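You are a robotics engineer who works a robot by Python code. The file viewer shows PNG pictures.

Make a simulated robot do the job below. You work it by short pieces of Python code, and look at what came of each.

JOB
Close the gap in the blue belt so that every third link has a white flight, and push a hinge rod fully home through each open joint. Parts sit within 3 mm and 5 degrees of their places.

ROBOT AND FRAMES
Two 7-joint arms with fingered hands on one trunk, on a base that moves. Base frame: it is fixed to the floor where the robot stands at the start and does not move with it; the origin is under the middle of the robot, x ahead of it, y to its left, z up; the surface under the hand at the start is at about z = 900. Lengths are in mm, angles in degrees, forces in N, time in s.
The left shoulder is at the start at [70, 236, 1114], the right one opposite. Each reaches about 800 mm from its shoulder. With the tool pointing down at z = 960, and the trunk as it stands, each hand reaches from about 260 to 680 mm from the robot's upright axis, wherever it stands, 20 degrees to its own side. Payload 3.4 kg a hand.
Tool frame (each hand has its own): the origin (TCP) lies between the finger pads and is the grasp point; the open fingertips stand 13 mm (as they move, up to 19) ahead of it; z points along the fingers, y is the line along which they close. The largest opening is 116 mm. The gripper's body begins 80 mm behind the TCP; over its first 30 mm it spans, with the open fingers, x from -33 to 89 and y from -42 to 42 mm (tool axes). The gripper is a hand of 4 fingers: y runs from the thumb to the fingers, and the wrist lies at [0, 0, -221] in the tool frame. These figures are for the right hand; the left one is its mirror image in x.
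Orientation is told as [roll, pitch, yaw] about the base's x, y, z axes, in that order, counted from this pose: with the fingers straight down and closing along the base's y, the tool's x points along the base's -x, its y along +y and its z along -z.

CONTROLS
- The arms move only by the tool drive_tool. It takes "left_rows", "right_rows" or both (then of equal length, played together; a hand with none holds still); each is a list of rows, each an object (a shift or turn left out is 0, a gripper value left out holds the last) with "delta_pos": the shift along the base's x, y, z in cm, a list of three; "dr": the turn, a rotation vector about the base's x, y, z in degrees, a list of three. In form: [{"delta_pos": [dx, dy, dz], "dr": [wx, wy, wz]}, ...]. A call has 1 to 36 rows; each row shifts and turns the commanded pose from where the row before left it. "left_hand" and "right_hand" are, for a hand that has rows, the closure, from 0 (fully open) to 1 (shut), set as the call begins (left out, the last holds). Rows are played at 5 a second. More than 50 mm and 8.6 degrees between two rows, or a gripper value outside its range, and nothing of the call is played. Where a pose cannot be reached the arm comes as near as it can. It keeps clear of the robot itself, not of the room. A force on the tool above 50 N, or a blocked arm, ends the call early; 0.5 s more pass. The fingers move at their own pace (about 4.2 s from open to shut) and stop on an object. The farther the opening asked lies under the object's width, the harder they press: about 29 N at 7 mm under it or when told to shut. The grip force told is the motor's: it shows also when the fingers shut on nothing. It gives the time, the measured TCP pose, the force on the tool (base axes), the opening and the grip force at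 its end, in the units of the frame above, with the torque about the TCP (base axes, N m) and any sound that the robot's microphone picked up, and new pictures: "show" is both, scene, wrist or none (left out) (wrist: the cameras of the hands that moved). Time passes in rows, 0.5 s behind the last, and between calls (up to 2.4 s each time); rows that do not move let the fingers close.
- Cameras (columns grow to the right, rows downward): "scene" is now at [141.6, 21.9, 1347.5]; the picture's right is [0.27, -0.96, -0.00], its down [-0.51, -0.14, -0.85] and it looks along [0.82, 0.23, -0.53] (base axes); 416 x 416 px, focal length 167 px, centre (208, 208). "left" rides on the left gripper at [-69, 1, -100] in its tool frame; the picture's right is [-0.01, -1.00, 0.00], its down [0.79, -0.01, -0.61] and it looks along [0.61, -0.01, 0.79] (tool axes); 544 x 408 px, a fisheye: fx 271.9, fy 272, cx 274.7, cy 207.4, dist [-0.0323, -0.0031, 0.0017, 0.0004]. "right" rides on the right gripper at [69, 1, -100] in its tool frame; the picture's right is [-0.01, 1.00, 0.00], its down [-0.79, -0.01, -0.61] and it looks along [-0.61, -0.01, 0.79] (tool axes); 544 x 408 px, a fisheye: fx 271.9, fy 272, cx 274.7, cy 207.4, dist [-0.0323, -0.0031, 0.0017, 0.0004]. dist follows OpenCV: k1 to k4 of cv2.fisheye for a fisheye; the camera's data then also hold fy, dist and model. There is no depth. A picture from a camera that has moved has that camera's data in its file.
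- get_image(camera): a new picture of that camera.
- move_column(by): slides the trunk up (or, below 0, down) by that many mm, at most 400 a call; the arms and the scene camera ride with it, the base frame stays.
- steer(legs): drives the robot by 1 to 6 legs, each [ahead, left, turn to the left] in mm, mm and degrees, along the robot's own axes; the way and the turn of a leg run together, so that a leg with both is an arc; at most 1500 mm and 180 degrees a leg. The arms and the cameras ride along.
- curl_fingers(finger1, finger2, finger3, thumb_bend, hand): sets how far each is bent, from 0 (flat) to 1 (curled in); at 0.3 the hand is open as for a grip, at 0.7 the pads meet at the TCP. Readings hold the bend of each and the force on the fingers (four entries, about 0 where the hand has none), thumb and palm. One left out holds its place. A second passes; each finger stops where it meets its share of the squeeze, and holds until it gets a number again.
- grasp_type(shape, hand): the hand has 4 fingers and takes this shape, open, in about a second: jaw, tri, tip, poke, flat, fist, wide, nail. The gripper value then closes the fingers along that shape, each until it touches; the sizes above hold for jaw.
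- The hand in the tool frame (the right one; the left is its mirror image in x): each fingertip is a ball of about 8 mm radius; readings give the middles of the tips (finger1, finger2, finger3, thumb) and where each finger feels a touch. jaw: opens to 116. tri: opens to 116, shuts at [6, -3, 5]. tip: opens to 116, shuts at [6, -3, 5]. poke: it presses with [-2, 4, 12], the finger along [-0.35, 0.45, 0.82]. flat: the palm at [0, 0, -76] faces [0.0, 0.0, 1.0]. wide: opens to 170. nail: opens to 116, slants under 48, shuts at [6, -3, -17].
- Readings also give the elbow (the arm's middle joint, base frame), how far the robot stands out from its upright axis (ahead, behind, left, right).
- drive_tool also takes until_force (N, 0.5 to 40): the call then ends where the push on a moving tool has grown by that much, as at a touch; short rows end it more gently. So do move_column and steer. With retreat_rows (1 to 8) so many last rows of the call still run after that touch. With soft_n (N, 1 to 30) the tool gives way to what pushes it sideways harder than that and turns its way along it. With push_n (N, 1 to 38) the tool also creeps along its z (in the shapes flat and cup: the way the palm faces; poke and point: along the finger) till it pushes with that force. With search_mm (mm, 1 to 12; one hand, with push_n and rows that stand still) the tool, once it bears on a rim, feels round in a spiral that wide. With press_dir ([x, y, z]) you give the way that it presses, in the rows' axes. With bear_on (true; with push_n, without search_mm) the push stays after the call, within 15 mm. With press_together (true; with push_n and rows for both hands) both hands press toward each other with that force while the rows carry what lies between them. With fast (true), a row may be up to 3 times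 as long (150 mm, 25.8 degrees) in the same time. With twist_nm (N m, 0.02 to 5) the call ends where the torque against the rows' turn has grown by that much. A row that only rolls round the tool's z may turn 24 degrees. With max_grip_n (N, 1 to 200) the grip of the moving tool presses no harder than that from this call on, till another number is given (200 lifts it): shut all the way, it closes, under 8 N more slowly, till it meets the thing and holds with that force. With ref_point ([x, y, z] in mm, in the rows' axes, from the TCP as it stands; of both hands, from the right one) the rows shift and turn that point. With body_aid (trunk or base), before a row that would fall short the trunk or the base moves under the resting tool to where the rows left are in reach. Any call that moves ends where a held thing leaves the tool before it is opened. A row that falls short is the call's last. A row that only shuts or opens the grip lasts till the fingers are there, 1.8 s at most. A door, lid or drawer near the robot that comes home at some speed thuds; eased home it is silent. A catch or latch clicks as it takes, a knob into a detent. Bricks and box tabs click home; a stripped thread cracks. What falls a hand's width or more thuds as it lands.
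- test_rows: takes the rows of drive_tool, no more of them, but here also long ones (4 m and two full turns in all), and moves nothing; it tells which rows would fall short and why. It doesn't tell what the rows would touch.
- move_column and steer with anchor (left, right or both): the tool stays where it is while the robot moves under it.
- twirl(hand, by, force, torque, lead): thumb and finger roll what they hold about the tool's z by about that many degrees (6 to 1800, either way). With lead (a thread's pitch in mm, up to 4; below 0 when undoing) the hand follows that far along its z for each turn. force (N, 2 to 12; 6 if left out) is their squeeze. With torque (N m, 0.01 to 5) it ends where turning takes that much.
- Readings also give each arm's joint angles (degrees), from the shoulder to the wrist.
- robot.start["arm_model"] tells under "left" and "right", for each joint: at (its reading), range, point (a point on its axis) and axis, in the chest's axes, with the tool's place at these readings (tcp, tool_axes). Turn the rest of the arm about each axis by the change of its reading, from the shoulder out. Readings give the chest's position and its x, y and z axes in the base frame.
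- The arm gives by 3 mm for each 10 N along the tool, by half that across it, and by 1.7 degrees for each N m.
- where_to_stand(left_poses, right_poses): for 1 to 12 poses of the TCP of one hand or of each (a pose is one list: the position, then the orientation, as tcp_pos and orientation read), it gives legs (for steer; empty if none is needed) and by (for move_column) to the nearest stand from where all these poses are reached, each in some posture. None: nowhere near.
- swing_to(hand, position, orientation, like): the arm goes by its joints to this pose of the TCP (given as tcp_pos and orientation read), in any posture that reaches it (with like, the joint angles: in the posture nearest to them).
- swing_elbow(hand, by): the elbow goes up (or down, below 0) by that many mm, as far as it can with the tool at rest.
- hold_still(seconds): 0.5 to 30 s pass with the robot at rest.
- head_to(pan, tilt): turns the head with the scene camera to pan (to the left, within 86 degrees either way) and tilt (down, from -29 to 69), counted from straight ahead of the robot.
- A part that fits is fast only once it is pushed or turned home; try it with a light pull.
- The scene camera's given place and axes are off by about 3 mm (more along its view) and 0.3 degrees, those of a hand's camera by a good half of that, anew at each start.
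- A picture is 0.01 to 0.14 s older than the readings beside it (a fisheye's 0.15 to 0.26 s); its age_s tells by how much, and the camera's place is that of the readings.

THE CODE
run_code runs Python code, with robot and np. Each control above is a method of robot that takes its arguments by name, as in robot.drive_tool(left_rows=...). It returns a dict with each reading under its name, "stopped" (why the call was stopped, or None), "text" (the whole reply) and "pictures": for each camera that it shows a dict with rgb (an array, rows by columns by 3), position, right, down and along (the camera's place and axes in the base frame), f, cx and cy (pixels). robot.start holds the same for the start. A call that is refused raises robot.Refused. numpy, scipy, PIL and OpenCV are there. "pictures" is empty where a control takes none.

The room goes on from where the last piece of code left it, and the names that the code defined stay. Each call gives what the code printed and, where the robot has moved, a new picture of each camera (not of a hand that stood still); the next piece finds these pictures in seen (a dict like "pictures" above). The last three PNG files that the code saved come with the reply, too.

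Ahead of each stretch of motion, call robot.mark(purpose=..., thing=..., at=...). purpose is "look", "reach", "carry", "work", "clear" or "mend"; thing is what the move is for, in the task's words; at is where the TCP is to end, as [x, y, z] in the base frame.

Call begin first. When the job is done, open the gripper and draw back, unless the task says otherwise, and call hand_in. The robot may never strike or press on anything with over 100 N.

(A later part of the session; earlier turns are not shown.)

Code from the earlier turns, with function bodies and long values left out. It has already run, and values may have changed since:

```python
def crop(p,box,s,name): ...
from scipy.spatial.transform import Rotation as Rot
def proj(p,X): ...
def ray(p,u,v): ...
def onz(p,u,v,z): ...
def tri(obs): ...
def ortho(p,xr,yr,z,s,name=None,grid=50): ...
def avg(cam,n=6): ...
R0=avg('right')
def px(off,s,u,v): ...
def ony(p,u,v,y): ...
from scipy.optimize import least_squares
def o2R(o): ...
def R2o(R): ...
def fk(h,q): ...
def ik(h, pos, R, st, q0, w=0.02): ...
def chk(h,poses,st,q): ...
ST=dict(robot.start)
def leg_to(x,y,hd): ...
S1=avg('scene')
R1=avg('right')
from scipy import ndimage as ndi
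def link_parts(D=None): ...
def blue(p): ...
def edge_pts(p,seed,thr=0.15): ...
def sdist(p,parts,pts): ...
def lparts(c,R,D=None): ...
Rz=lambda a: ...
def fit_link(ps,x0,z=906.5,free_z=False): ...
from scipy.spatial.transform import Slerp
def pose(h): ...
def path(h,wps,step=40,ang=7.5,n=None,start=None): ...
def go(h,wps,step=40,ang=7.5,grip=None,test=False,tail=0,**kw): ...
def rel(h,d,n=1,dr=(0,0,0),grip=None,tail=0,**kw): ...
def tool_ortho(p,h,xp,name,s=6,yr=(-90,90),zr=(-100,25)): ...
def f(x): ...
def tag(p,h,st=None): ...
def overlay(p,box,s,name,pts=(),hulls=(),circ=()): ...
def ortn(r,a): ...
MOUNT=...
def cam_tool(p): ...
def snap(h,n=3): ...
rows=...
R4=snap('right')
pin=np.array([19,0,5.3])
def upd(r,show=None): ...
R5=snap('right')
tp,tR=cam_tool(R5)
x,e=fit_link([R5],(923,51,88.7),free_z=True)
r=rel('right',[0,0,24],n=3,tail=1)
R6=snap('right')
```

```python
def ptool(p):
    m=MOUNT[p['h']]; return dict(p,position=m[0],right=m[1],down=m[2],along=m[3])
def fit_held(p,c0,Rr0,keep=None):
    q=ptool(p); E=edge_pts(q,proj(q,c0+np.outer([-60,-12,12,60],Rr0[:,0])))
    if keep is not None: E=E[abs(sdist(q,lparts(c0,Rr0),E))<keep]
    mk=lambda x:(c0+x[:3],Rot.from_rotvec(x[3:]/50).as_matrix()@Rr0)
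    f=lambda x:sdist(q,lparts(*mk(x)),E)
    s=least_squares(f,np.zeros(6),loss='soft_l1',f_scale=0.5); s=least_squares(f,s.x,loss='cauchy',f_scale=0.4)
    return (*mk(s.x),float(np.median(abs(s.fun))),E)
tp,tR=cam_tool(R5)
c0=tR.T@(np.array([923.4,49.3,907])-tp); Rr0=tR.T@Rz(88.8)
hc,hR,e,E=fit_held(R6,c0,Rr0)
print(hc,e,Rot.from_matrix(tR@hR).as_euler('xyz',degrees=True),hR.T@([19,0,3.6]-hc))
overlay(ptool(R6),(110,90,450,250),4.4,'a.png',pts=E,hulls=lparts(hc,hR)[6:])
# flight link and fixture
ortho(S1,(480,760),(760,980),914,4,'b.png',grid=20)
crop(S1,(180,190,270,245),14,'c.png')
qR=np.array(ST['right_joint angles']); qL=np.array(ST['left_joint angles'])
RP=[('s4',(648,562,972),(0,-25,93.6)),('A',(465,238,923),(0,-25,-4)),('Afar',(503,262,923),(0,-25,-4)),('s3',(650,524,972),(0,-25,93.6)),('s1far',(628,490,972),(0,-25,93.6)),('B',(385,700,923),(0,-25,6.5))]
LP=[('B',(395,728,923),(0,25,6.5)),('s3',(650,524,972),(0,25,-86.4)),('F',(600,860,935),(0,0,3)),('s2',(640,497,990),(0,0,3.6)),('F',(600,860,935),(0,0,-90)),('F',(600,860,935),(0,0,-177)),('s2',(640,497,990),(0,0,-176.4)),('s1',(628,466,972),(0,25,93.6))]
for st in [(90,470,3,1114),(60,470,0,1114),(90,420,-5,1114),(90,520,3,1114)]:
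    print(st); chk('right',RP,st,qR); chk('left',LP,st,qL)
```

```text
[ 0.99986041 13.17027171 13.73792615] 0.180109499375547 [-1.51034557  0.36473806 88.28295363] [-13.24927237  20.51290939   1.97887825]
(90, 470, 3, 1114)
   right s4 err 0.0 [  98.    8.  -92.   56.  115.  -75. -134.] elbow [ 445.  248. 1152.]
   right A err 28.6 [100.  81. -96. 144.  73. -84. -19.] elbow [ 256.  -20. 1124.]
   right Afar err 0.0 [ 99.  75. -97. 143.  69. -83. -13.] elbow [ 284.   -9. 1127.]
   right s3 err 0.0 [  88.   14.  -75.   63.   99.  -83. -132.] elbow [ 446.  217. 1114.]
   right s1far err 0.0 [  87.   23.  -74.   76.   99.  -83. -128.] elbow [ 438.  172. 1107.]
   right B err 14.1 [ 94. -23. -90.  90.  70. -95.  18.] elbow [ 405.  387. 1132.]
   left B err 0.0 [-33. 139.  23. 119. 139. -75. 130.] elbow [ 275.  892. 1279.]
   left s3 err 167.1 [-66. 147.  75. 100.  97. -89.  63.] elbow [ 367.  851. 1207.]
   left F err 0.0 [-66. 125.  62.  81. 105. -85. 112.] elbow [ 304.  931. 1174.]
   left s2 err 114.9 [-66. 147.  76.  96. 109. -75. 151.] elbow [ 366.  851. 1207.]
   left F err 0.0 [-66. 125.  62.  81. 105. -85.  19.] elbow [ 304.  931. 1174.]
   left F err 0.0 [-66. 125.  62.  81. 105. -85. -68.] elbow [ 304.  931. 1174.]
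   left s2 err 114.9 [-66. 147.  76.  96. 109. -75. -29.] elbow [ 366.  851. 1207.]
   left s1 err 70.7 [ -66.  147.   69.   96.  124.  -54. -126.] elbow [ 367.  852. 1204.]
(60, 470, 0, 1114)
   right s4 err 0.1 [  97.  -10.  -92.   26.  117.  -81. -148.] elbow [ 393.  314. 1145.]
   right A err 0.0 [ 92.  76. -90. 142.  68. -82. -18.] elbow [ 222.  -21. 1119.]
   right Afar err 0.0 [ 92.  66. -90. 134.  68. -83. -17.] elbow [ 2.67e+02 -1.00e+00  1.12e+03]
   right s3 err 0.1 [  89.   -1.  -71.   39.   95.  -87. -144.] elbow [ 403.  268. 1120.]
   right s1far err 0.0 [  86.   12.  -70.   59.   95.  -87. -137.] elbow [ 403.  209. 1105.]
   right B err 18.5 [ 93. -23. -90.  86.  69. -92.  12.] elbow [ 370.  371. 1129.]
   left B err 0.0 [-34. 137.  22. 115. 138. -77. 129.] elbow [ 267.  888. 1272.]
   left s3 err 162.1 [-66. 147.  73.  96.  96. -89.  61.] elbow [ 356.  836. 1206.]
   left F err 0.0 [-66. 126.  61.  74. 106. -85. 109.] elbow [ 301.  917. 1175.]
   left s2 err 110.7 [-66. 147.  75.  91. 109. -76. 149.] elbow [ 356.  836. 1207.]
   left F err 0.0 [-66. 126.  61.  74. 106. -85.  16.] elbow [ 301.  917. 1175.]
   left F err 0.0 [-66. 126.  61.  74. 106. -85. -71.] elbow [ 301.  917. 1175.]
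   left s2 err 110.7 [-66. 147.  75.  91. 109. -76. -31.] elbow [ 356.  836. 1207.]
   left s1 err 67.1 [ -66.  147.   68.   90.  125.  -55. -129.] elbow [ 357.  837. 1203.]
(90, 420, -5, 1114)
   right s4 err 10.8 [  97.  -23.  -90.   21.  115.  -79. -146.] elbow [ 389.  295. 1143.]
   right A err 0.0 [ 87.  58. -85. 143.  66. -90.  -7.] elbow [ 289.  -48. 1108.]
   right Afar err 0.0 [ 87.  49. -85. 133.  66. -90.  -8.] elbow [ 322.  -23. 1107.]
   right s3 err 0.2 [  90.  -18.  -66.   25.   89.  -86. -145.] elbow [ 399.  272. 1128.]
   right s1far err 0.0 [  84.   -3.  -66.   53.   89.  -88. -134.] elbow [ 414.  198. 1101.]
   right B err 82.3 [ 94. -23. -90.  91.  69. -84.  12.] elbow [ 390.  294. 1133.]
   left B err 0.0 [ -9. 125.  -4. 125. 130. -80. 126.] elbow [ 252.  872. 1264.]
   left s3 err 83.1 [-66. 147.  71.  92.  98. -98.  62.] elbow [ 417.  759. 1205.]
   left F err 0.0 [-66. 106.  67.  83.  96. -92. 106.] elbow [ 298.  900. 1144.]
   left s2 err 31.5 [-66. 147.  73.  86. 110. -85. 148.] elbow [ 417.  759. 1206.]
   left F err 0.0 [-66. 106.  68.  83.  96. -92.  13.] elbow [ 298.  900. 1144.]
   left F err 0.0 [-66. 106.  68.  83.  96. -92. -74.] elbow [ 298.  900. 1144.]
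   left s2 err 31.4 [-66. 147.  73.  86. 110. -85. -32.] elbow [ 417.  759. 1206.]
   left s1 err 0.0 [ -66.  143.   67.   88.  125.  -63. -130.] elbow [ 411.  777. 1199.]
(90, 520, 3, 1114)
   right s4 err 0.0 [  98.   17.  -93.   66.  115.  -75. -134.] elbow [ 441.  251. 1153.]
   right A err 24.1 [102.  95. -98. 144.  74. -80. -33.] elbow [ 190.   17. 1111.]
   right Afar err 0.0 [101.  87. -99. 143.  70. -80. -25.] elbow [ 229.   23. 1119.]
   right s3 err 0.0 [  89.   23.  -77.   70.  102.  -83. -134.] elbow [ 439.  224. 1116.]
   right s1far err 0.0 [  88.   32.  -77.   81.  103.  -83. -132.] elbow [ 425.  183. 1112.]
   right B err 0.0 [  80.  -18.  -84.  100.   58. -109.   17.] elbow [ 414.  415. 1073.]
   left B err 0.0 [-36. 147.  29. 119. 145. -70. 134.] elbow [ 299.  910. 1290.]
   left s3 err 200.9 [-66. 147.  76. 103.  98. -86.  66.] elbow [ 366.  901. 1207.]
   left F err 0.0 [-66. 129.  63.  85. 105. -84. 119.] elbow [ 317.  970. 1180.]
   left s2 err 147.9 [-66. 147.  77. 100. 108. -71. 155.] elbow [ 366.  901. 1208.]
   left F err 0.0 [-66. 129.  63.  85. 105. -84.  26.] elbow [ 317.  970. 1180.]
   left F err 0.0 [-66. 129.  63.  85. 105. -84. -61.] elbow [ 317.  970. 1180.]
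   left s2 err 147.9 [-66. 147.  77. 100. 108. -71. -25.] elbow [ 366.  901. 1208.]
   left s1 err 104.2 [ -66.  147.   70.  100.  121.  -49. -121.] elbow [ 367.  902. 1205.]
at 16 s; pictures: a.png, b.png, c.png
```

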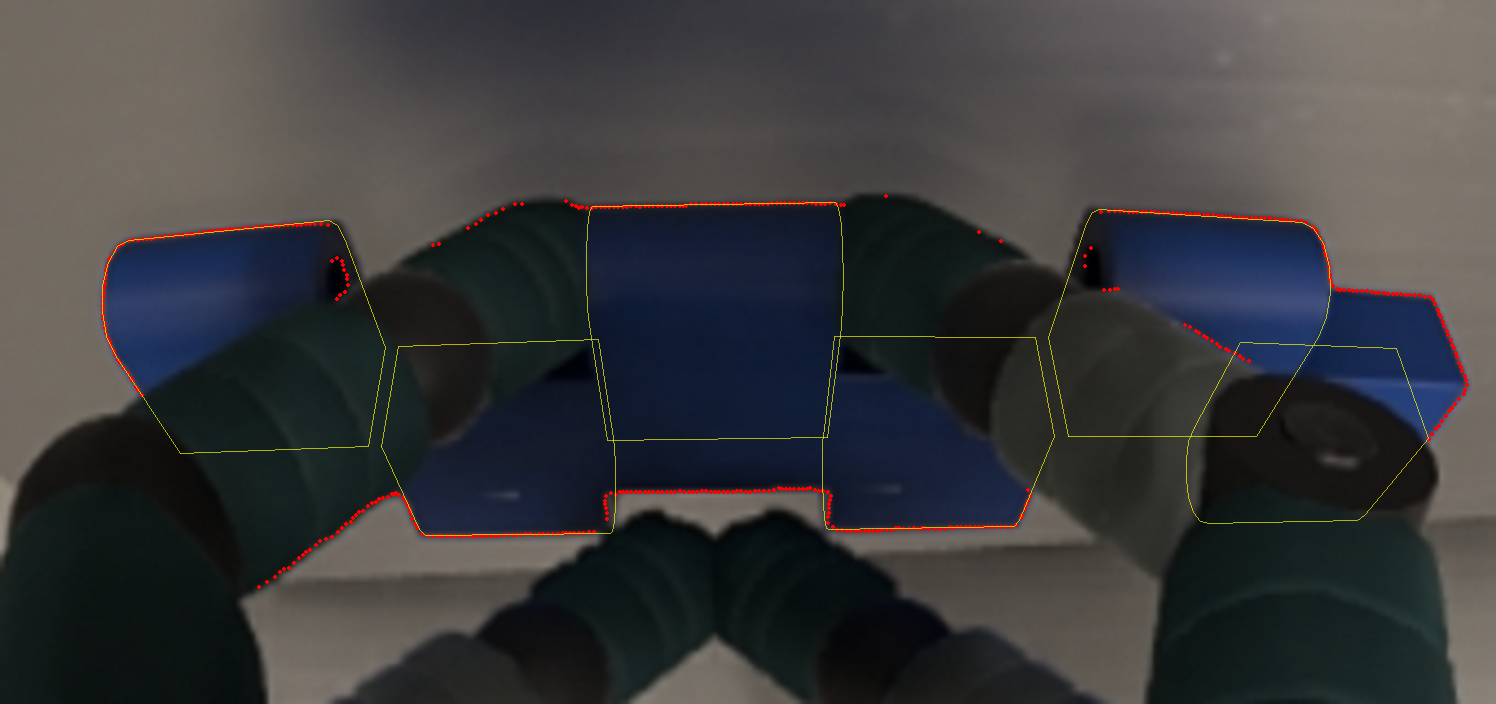

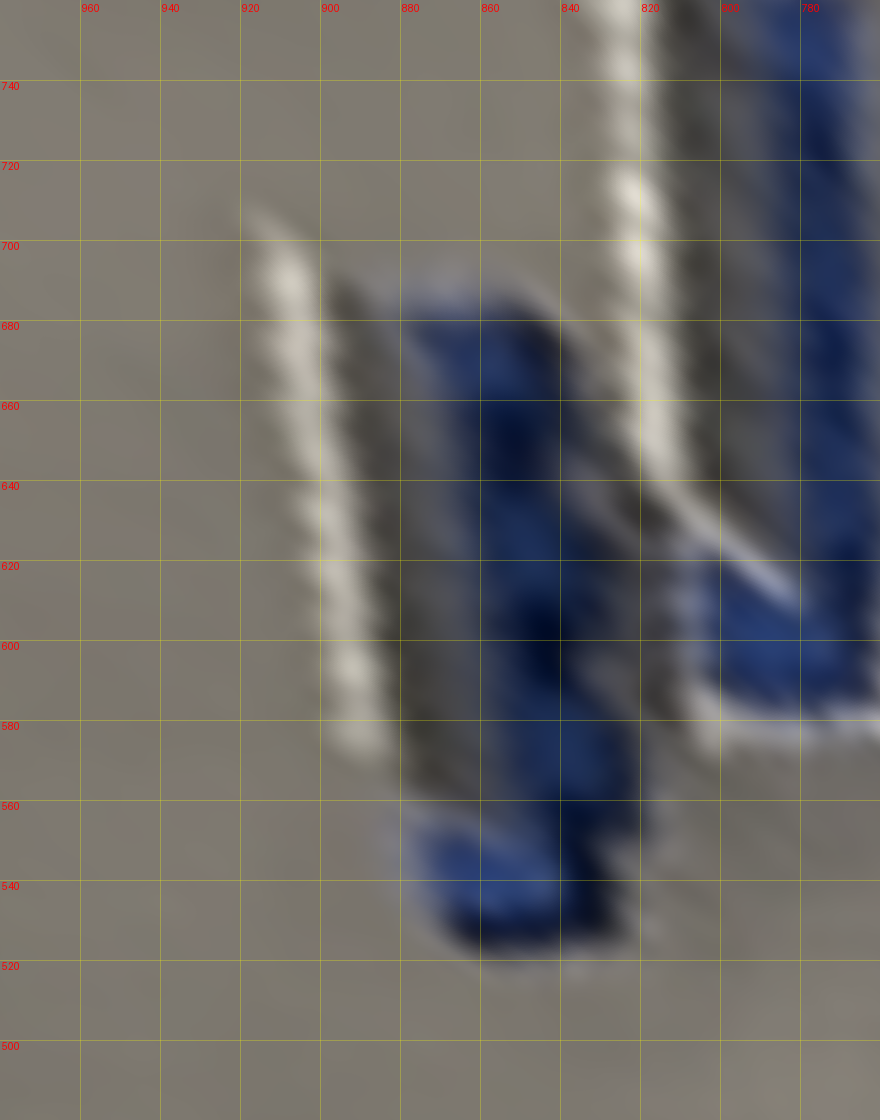

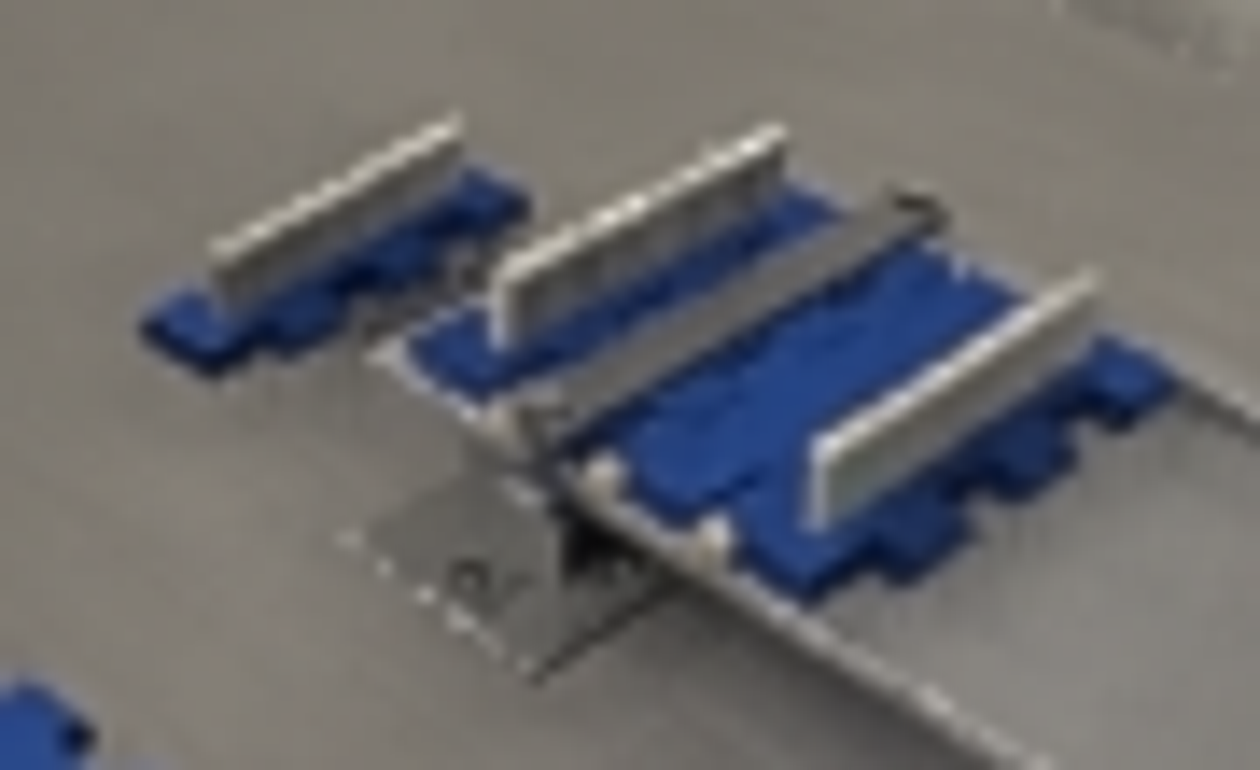

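```python
cur=(80.5,200.4,35.2,1114)
qL2=np.array([90,60,-80,90,85,-95,-60.])
chk('right',[('s4up',(648,540,1010),(0,-25,93.6)),('s4',(648,562,972),(0,-25,93.6))],cur,qR)
chk('left',[('A',(465,238,923),(0,25,176)),('B',(385,700,923),(0,25,186.5))],cur,qL2)
for st in [(90,540,3,1114),(70,540,5,1114),(70,520,10,1114)]:
    print(st); chk('right',[('B',(385,700,923),(0,-25,6.5)),('s3',(650,524,972),(0,-25,93.6))],st,qR)
    chk('left',[('s1',(628,466,972),(0,25,93.6)),('F',(600,860,935),(0,0,-172)),('s2',(640,497,990),(0,0,-176.4))],st,qL2)
for st in [(60,470,0,1114),(60,450,0,1114),(70,440,0,1160),(50,450,3,1114)]:
    print(st); chk('right',[('A',(465,238,923),(0,-25,-4)),('s3',(650,524,972),(0,-25,93.6))],st,qR)
    chk('left',[('s1',(628,466,972),(0,25,93.6)),('F',(600,860,935),(0,0,-172)),('s2',(640,497,990),(0,0,-176.4))],st,qL2)
# fixture points from R1 + R0 + S1
for n,a,b in [('head1',(507,318),(617,355)),('head3',(280,207),(410,345)),('corner',(135,130),(197,323)),('ftn',(408,362),(625,487)),('ftf',(250,685),(470,912)),('bolt',(345,142),(305,192))]:
    X,e=tri([(R1,*px((140,40),5,*a)),(R0,*px((430,115),9,*b))]); print(n,X.round(1),e)
```

```text
right s4up err 0.0 [ 102.   12.  -96.   43.  113.  -74. -118.] elbow [ 506.  183. 1171.]
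   right s4 err 0.0 [  98.    5.  -97.   34.  112.  -72. -122.] elbow [ 493.  211. 1150.]
   left A err 0.0 [ 86. -10. -86.  99.  64. -86. -21.] elbow [ 259.  527. 1098.]
   left B err 0.0 [ 81.  63. -78. 108.  80. -71. -73.] elbow [ -11.  711. 1096.]
(90, 540, 3, 1114)
   right B err 0.0 [ 118.  -15. -100.  105.   89.  -78.   27.] elbow [ 395.  423. 1230.]
   right s3 err 0.0 [  94.   27.  -86.   72.  110.  -79. -136.] elbow [ 433.  226. 1135.]
   left s1 err 0.0 [  87.    2.  -74.   60.   93.  -82. -122.] elbow [ 422.  781. 1110.]
   left F err 0.0 [ 87.  52. -78.  86.  87. -99. -51.] elbow [ 328.  990. 1109.]
   left s2 err 0.1 [  99.  -22.  -80.   21.   87. -100.  -46.] elbow [ 393.  668. 1158.]
(70, 540, 5, 1114)
   right B err 0.0 [ 117.  -12. -101.  105.   88.  -78.   26.] elbow [ 388.  419. 1227.]
   right s3 err 0.0 [  94.   27.  -86.   67.  110.  -80. -139.] elbow [ 423.  237. 1135.]
   left s1 err 0.0 [  89.   -6.  -73.   45.   94.  -82. -131.] elbow [ 392.  752. 1118.]
   left F err 0.0 [ 88.  44. -79.  77.  86. -99. -55.] elbow [ 320.  972. 1110.]
   left s2 err 20.3 [101. -23. -90.  20.  97. -96. -48.] elbow [ 366.  673. 1161.]
(70, 520, 10, 1114)
   right B err 0.0 [ 117.  -11. -103.  104.   89.  -78.   28.] elbow [ 399.  424. 1228.]
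   right s3 err 0.0 [  93.   34.  -84.   74.  107.  -80. -134.] elbow [ 441.  219. 1130.]
   left s1 err 0.1 [  90.  -14.  -72.   35.   94.  -84. -138.] elbow [ 368.  721. 1125.]
   left F err 0.0 [ 88.  35. -79.  67.  85. -99. -61.] elbow [ 310.  943. 1112.]
   left s2 err 31.1 [101. -23. -90.  24.  98. -94. -49.] elbow [ 353.  678. 1162.]
(60, 470, 0, 1114)
   right A err 0.0 [ 116.   75. -115.  142.   71.  -77.  -17.] elbow [ 221.  -20. 1146.]
   right s3 err 0.1 [  93.    0.  -81.   39.  106.  -83. -145.] elbow [ 403.  265. 1134.]
   left s1 err 0.0 [  86.   16.  -72.   65.   95.  -84. -128.] elbow [ 401.  758. 1106.]
   left F err 0.0 [ 86.  56. -77.  74.  85. -99. -65.] elbow [ 305.  922. 1109.]
   left s2 err 0.0 [  96.   -1.  -78.   41.   85. -102.  -44.] elbow [ 401.  675. 1149.]
(60, 450, 0, 1114)
   right A err 0.0 [ 116.   70. -114.  142.   71.  -77.  -12.] elbow [ 243.  -30. 1157.]
   right s3 err 0.1 [  93.   -5.  -81.   32.  105.  -83. -146.] elbow [ 399.  270. 1135.]
   left s1 err 0.0 [  86.   19.  -72.   67.   96.  -85. -129.] elbow [ 397.  754. 1104.]
   left F err 0.0 [ 86.  57. -77.  72.  85. -99. -68.] elbow [ 302.  905. 1109.]
   left s2 err 0.0 [  95.    3.  -78.   46.   85. -103.  -44.] elbow [ 403.  677. 1146.]
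(70, 440, 0, 1160)
   right A err 0.0 [ 108.   67. -117.  143.   60.  -75.   -5.] elbow [ 267.  -35. 1188.]
   right s3 err 0.1 [  87.   -3.  -80.   40.  100.  -79. -143.] elbow [ 412.  249. 1154.]
   left s1 err 0.0 [  81.   23.  -74.   73.   94.  -80. -129.] elbow [ 400.  763. 1127.]
   left F err 0.0 [ 81.  60. -78.  75.  84. -93. -68.] elbow [ 299.  904. 1141.]
   left s2 err 0.0 [ 90.   9. -79.  57.  84. -99. -39.] elbow [ 414.  697. 1166.]
(50, 450, 3, 1114)
   right A err 0.0 [ 116.   74. -115.  143.   70.  -79.  -13.] elbow [ 240.  -29. 1148.]
   right s3 err 0.1 [  93.   -0.  -81.   36.  105.  -83. -145.] elbow [ 403.  264. 1134.]
   left s1 err 0.0 [  87.   11.  -72.   57.   95.  -85. -134.] elbow [ 380.  733. 1109.]
   left F err 0.0 [ 88.  48. -78.  63.  84. -99. -71.] elbow [ 300.  890. 1112.]
   left s2 err 0.1 [  98.  -10.  -78.   25.   84. -101.  -54.] elbow [ 372.  631. 1155.]
head1 [566.9 397.6 955.6] [array([ 0.6, -0.7]), array([-0.1,  0.7])]
head3 [571.6 320.6 957.3] [array([ 0.6, -0.8]), array([-0.1,  0.8])]
corner [576.8 264.2 945.3] [array([ 0.1, -0.1]), array([-0. ,  0.2])]
ftn [584.3 379.1 987.8] [array([ 0.2, -0.2]), array([-0. ,  0.3])]
ftf [705.6 387.7 988.8] [array([ 0., -0.]), array([0. , 0.1])]
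bolt [557.7 320.9 905. ] [array([ 0.4, -0.4]), array([-0.1,  0.5])]
at 16 s; pictures: none, as the robot has not moved
```

```python
BY=3.7; B0=np.array([643.5,421,955.5]); PITCH=38.1
def slot(k,du=0,dv=0,dz=0): return B0+Rz(BY)@[du,k*PITCH+dv,dz]
def tool_for(c,Rl,hc,hR):
    R=Rl@hR.T; return c-R@hc,R
p_h,R_h=tool_for(slot(4,-2,-8,80),Rz(BY+180),hc,hR); print(p_h,R2o(R_h))
p0,Rr=pose('right'); Rm=Slerp([0,1],Rot.from_matrix([Rr,R_h]))(0.2).as_matrix()
wps=[([880,110,1040],Rm),(p_h,R_h)]
go('right',wps+[tool_for(slot(4,0,1,0),Rz(BY+180),hc,hR)],test=True)
```

```text
[ 645.76682746  561.31244108 1048.35931908] [  0.64627157 -23.51075933  93.6035542 ]
24 right hand would fall short: row 21 (row 21: the arm is stretched; short by 3.0 mm and 1.0 degrees; another posture of the arm reaches the last pose; with body_aid the robot looks for a place from which the rows are in reach)
right fingertips at the last pose, as now bent (base frame): [[632.0, 555.0, 958.0], [641.0, 589.0, 975.0], [653.0, 590.0, 975.0], [665.0, 557.0, 957.0]]
at 16 s; pictures: scene
```

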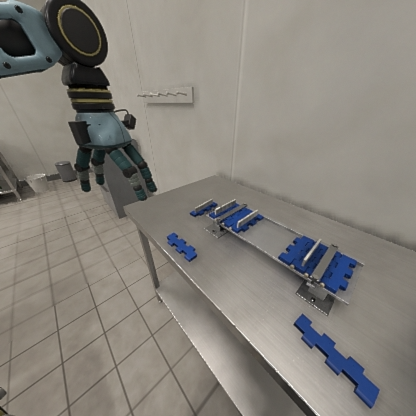

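```python
Rl=Rz(BY+180)
w1=tool_for(slot(4,0,-120,150),Rl,hc,hR)
wps=[([880,100,1030],Rm),w1]
go('right',wps+[tool_for(slot(4,-3,-25,15),Rl,hc,hR),tool_for(slot(4,0,3,0),Rl,hc,hR)],test=True)
r=go('right',wps,step=35,ang=7,tail=1)
R7=snap('right')
c_,R_,e,E=fit_held(R7,hc,hR,keep=4); print(c_,hc,e,np.degrees(Rot.from_matrix(R_@hR.T).as_rotvec()))
ortho(R7,(530,750),(380,680),962,4.5,'a.png',grid=20)
overlay(R7,(100,0,460,250),4,'b.png',hulls=lparts(slot(0),Rz(BY))[6:]+lparts(slot(5),Rz(BY))[6:])
```

```text
22 every row is in reach
right fingertips at the last pose, as now bent (base frame): [[632.0, 556.0, 958.0], [641.0, 591.0, 975.0], [653.0, 592.0, 975.0], [665.0, 559.0, 957.0]]
right t 20.5 pos [656.0, 448.4, 1120.5] ori [0.5, -23.5, 93.4] F [0.2, -0.5, -1.2] M [0.0, -0.02, 0.01] w 16.7 g 12.1 ff [14.8, 0.0, 0.0, 0.0, 14.9]
   right_touch : [[19.7, 12.3, 3.9], None, None, [19.3, -12.1, 4.3]]
[ 1.0687231  12.81200162 13.89268833] [ 0.99986041 13.17027171 13.73792615] 0.11346552217092665 [-0.28680158  0.05012615 -0.3787249 ]
at 20 s; pictures: scene, right, a.png, b.png
```

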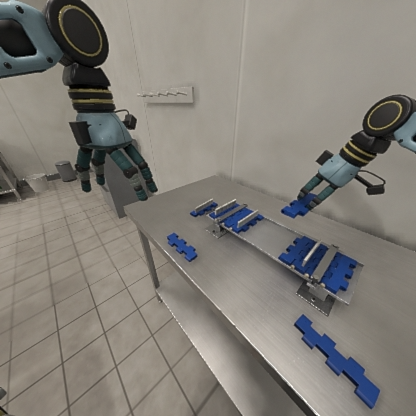

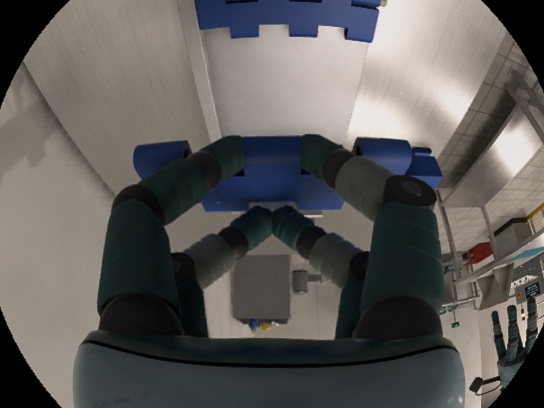

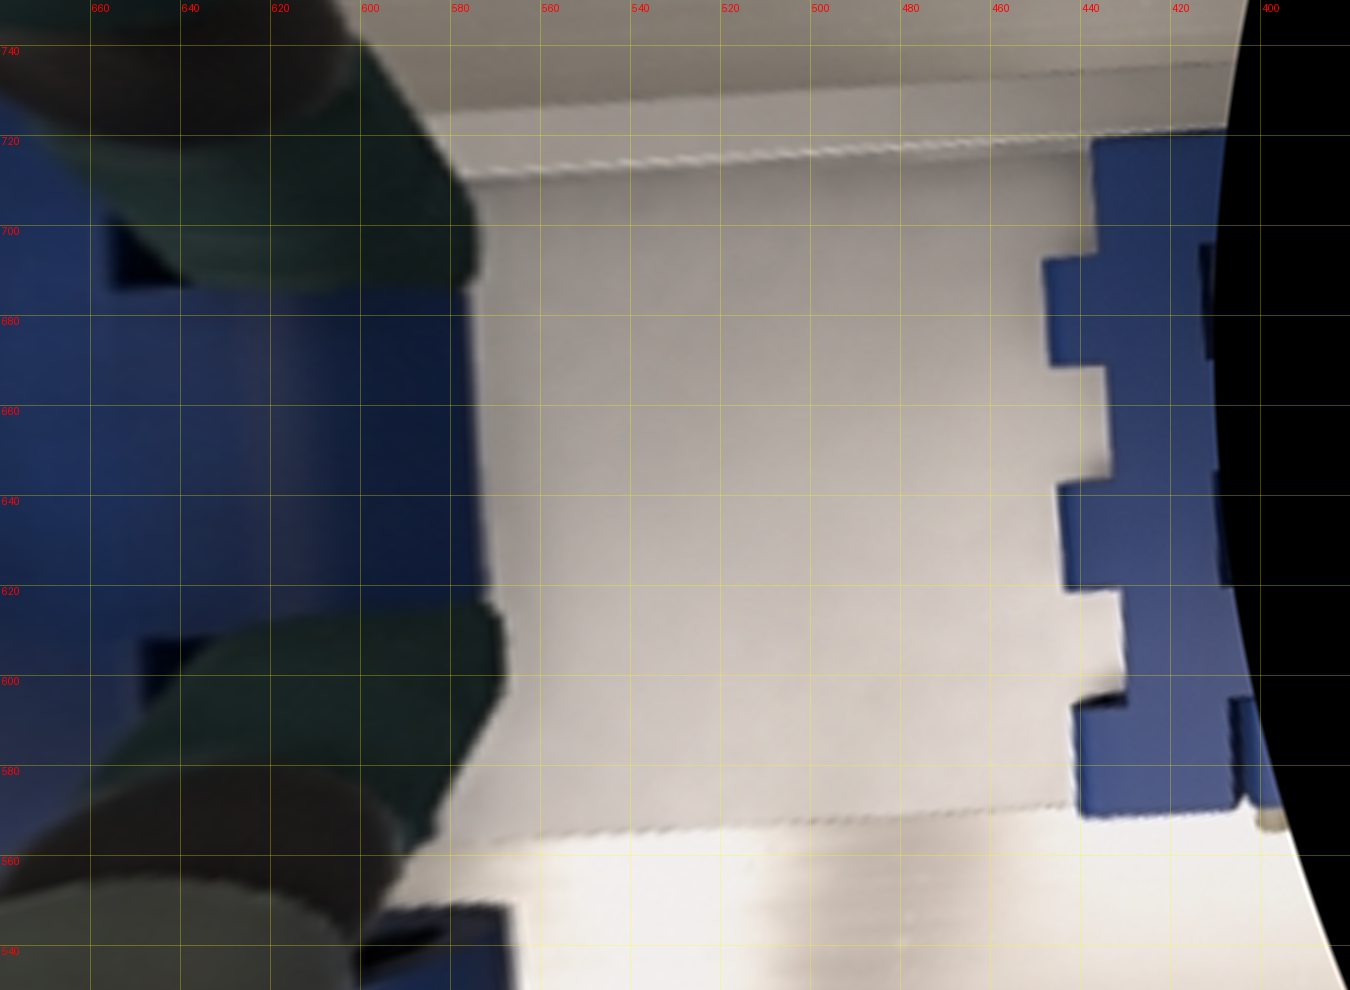

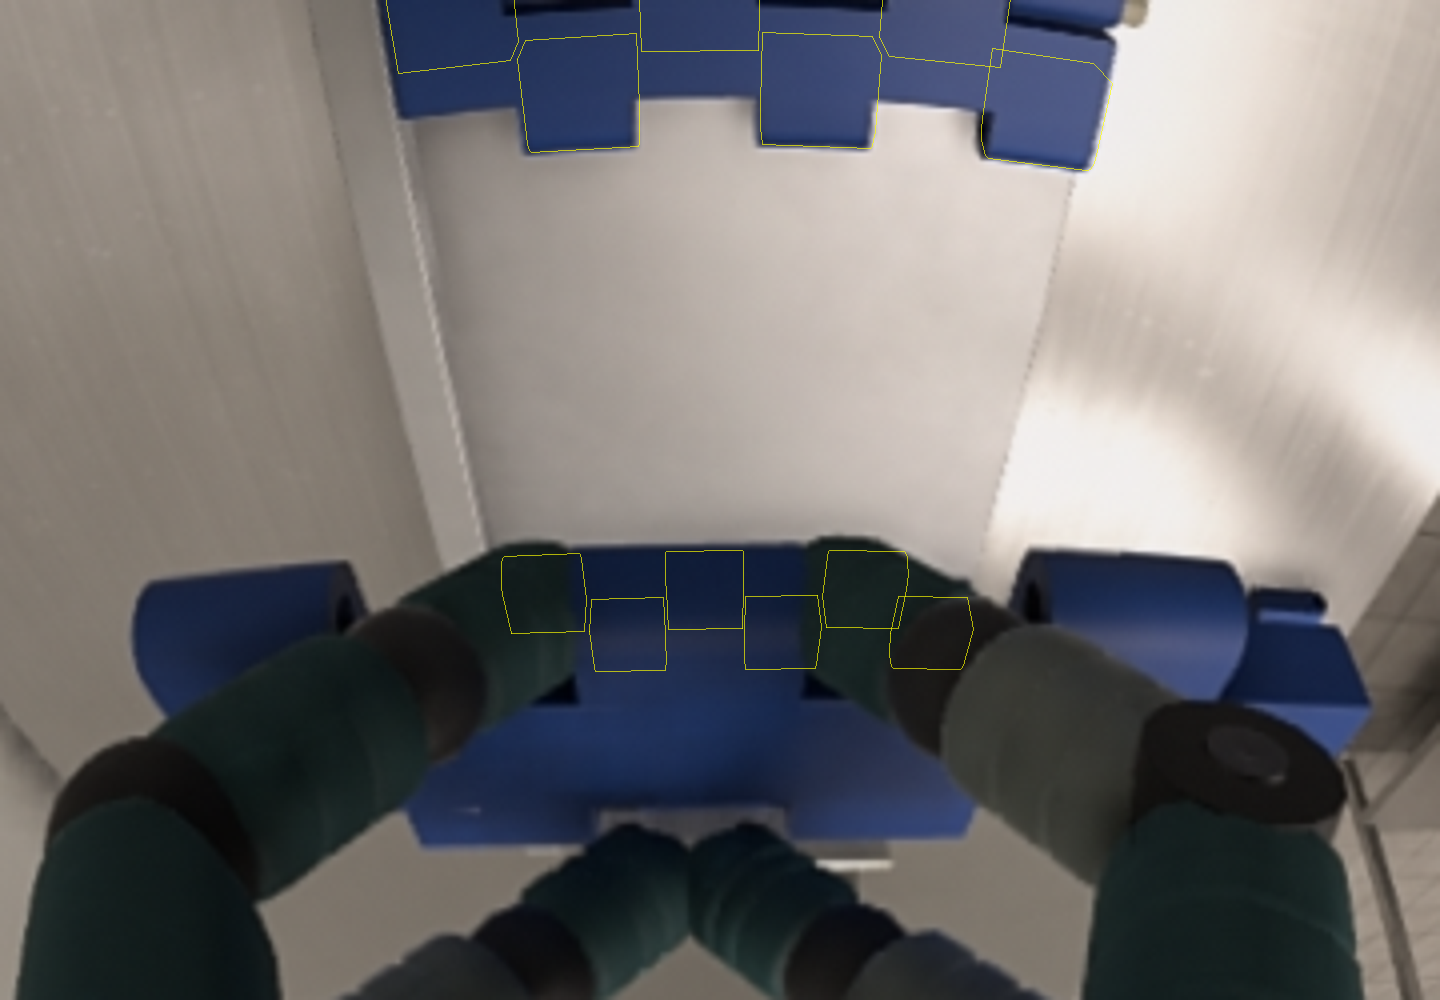

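```python
hc,hR=c_,R_
def fit_slots(p,ks,c0=None,keep=4,seed=None,sel=None):
    c0=B0 if c0 is None else c0
    mk=lambda x:sum([lparts(c0+x[:3]+Rz(BY+x[3])@[0,k*PITCH,0],Rz(BY+x[3])) for k in ks],[])
    E=edge_pts(p,seed if seed is not None else proj(p,np.array([c0+Rz(BY)@[u,k*PITCH+v,7] for k in ks for u,v in((-63,12),(12,-14))])))
    E=E[abs(sdist(p,mk(np.zeros(4)),E))<keep]
    if sel is not None: E=E[sel(E)]
    f=lambda x:sdist(p,mk(x),E)
    s=least_squares(f,np.zeros(4),loss='soft_l1',f_scale=0.5); s=least_squares(f,s.x,loss='cauchy',f_scale=0.4)
    return s.x,float(np.median(abs(s.fun))),E
x7,e,E=fit_slots(R7,[0],seed=[(280,12)]); print(x7,e,len(E))
x1,e,E=fit_slots(R1,[-3,-2,-1,0,5,6,7],keep=2); print(x1,e,len(E))
def line_pts(p,A,B,n=40,w=4,mode='edge'):
    g=ndi.gaussian_filter(p['rgb'].astype(float).mean(2),0.6); X=np.linspace(A,B,n); uv=proj(p,X); tn=np.gradient(uv,axis=0); tn/=np.linalg.norm(tn,axis=1,keepdims=True); nn=tn[:,::-1]*[1,-1]
    t=np.arange(-w,w+.01,0.1); out=[]
    for q,d,a in zip(uv,nn,tn):
        pr=np.mean([ndi.map_coordinates(g,(q+k*a+t[:,None]*d).T[::-1],order=3,prefilter=False) for k in(-1,0,1)],0)
        out.append(q+d*t[np.argmax(abs(np.gradient(pr)) if mode=='edge' else pr)])
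    return np.array(out)
c7=B0+x7[:3]; Rb=Rz(BY)
for n,u,w,md in [('near',-75,-6.9,'edge'),('railtop',76,6.9,'ridge'),('railout',90,6.9,'edge')]:
    q=line_pts(R7,c7+Rb@[u,30,w],c7+Rb@[u,120,w],mode=md); X=np.array([Rb.T@(onz(R7,*a,c7[2]+w)-c7) for a in q])
    k=least_squares(lambda k:k[0]+k[1]*(X[:,1]-75)-X[:,0],[u,0],loss='cauchy',f_scale=0.3).x; print(n,k[0].round(2),np.degrees(-k[1]).round(2))
r=go('right',[tool_for(slot(4,-4,-27,20),Rl,hc,hR)],step=30,tail=1)
R8=snap('right'); tp,tR=cam_tool(R8); print(Rb.T@(tp+tR@hc-slot(4)))
ortho(R8,(530,750),(430,680),962,5,'a.png',grid=20)
overlay(R8,(60,0,500,260),3.4,'b.png',hulls=lparts(slot(5),Rz(BY))[6:])
```

```text
[ 1.38350961 -0.22151096  1.46320415  0.09042103] 0.1092634790167537 278
[ 1.03890251  0.36610136 -0.22841979 -0.02434656] 0.25132366845025444 563
near -76.31 1.09
railtop 76.16 -0.34
railout 89.29 -0.34
right t 22.3 pos [643.9, 544.6, 985.6] ori [0.6, -23.5, 93.4] F [-0.2, -0.2, -1.0] M [0.01, 0.0, -0.02] w 16.7 g 11.7 ff [14.8, 0.0, 0.0, 0.0, 15.1]
   right_touch : [[18.2, 13.0, 4.4], None, None, [19.1, -12.1, 4.2]]
[ -2.16232073 -24.90046108  16.35598175]
at 22 s; pictures: scene, right, a.png, b.png
```

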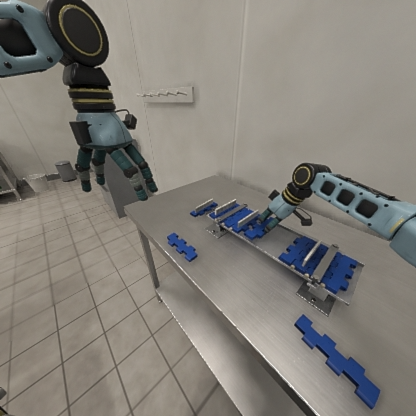

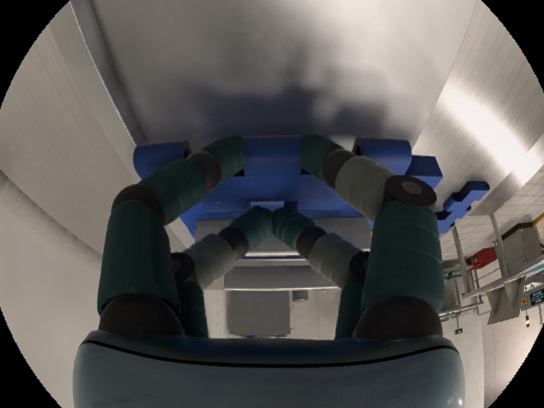

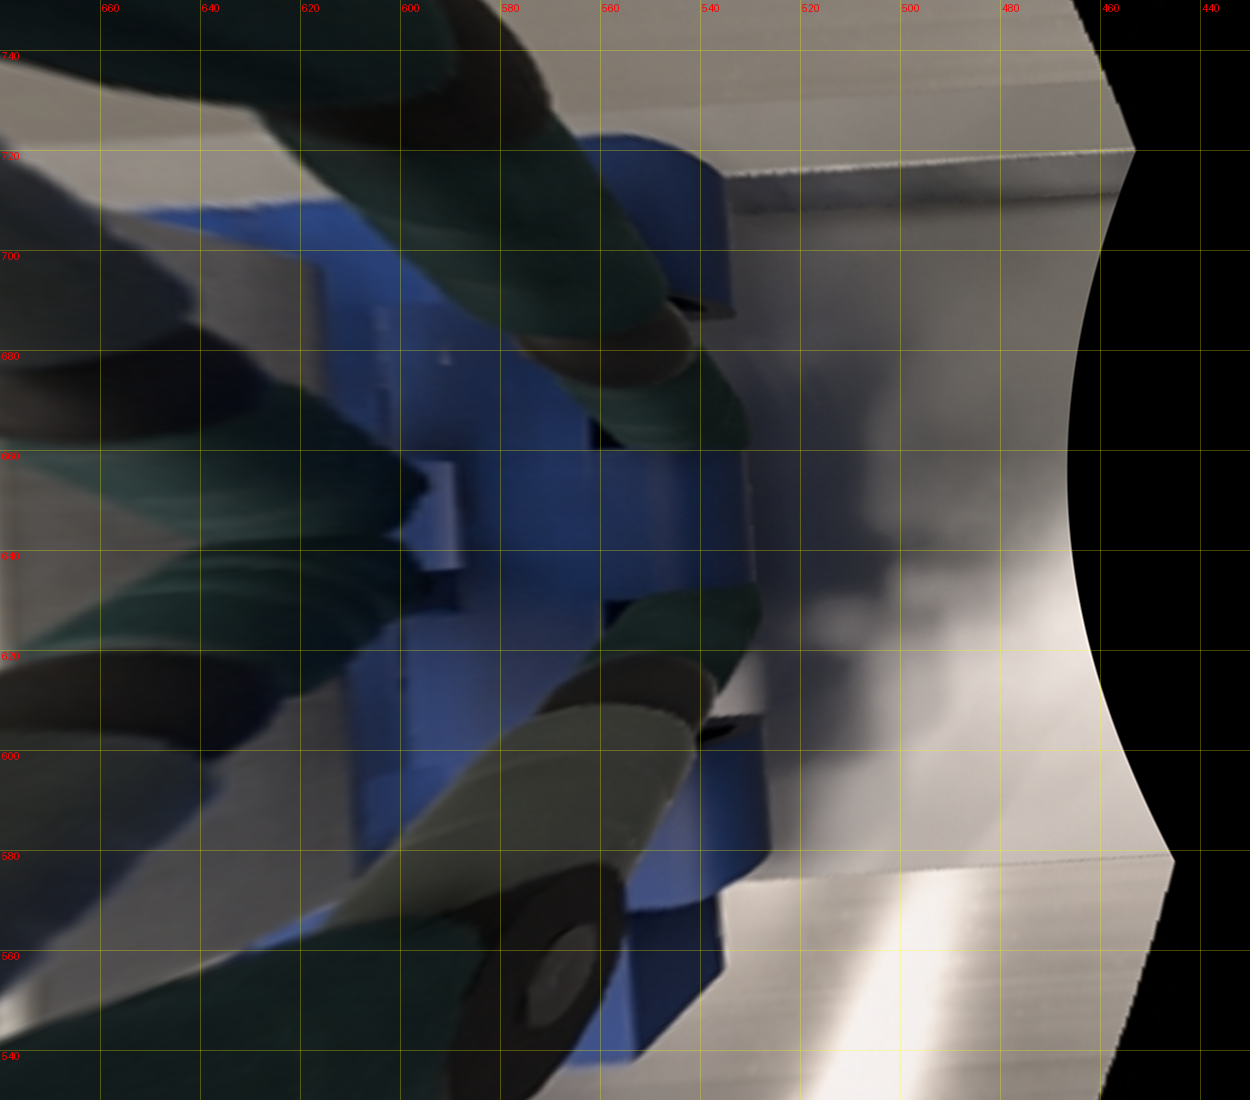

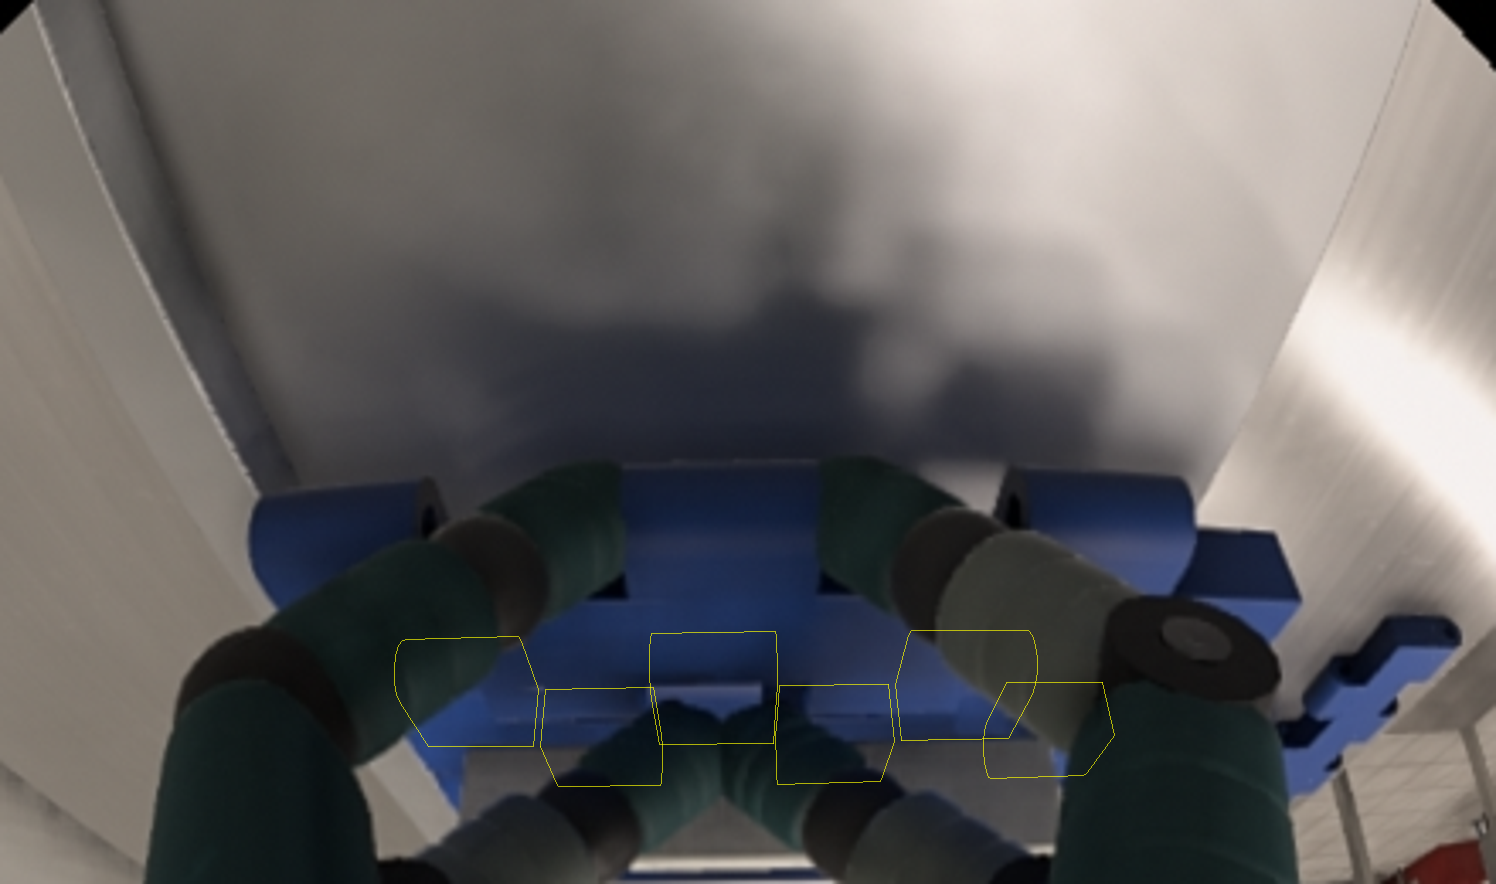

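```python
B0=np.array([644.7,421,955.5]); BY=3.6; Rb=Rz(BY)
def pick(box,s,pts): return np.array([px(box,s,*a) for a in pts])
def snap_line(p,a,b,n=20,w=2,mode='edge'):
    # refine an image line that is straight in space, given two rough pixels
    A=p['position']+100*ray(p,*a); B=p['position']+100*ray(p,*b); return line_pts(p,A,B,n,w,mode)
def lres(p,q,A,B):
    n=np.cross(A-p['position'],B-p['position']); n/=np.linalg.norm(n); return np.array([ray(p,*a)@n for a in q])*272
L7={k:snap_line(R7,*pick((100,0),4,v),mode=m) for k,v,m in [('near',[(1072,190),(992,510)],'edge'),('top',[(400,140),(480,530)],'ridge'),('out',[(312,20),(432,540)],'edge')]}
L8={k:snap_line(R8,*pick((60,0),3.4,v),mode=m) for k,v,m in [('near',[(1415,25),(1210,475)],'edge'),('top',[(42,15),(250,475)],'ridge'),('out',[(10,150),(190,500)],'edge'),('bot',[(105,15),(292,470)],'edge')]}
for k,w in [('near',-6.9),('top',6.9),('out',6.9)]:
    X=np.array([Rb.T@(onz(R7,*a,c7[2]+w)-c7) for a in L7[k]]); print(k,np.median(X[:7,0]).round(2),np.median(X[-7:,0]).round(2))
def f(x):
    un,ut,wt,uo,du,dz,dy,dy7=x; out=[]
    for p,Ls,c,Rr in ((R7,L7,c7,Rz(BY+dy7)),(R8,L8,slot(4,du,0,dz),Rz(BY+dy))):
        for k,q in Ls.items():
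            u,w={'near':(un,-6.9),'top':(ut,wt),'out':(uo,wt),'bot':(ut-0.3,-6.9)}[k]
            out.append(lres(p,q,c+Rr@[u,0,w],c+Rr@[u,100,w]))
    return np.concatenate(out)
s=least_squares(f,[-76,76,6.9,89,0,0,0,0],loss='cauchy',f_scale=0.4); print(s.x.round(2),np.median(abs(s.fun)))
print(Rb.T@(tp+tR@hc-slot(4,s.x[4],0,s.x[5])),Rot.from_matrix(tR@hR).as_euler('xyz',degrees=True))
overlay(R8,(170,180,390,280),7,'a.png')
```

```text
near -77.48 -77.15
top 75.94 76.25
out 90.26 89.21
[-7.750e+01  7.643e+01  5.130e+00  8.971e+01  2.620e+00 -4.000e-01
  5.000e-02 -1.100e-01] 0.2361277403374536
[ -6.19943961 -24.82908061  16.75762338] [ 1.90424427e-02  9.69485325e-02 -1.76140079e+02]
at 22 s; pictures: a.png
```

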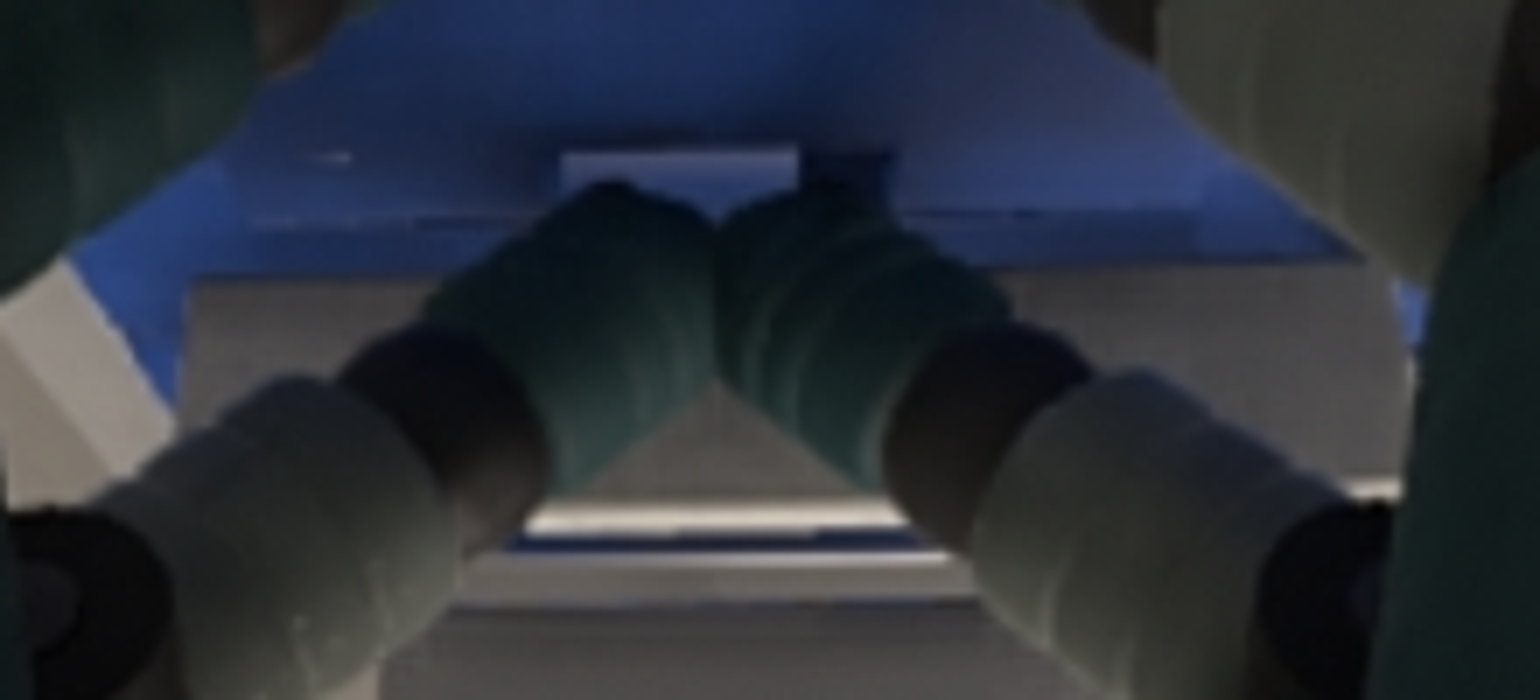

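```python
zt=955.5-0.4+6.9
hcw=tp+tR@hc
for n,a in [('kn',(798,175)),('fl far',(190,283)),('fl near',(1392,258))]:
    print(n,(Rb.T@(onz(R8,*px((170,180),7,*a),zt)-hcw)).round(2))
def rows_b(ds,drs=None): return [dict(delta_pos=(Rb@np.array(d,float)/10).tolist(),**({'dr':list(map(float,drs[i]))} if drs is not None and i<len(drs) else {})) for i,d in enumerate(ds)]
r=upd(robot.drive_tool(right_rows=rows_b([(2,1.5,-4),(1.5,2,-4),(0.5,2,-4),(0.8,2.5,-3.2)]+[(0,3,0)]*5+[(0,0,0)]),until_force=5),['right'])
R9=snap('right'); overlay(R9,(170,180,390,290),7,'a.png'); overlay(R9,(30,0,520,260),3,'b.png')
```

```text
kn [ 5.76 44.34 -9.86]
fl far [68.87 65.29 -9.86]
fl near [-57.49  63.53  -9.86]
right t 24.7 pos [646.4, 566.5, 971.3] ori [0.3, -23.5, 93.4] F [1.0, -1.4, 2.6] M [-0.11, -0.06, -0.03] w 16.6 g 10.5 ff [14.2, 0.0, 0.1, 0.0, 18.0]
   right_touch : [[18.8, 12.9, 3.7], None, None, [19.0, -12.6, 6.0]]
at 25 s; pictures: scene, right, a.png, b.png
```

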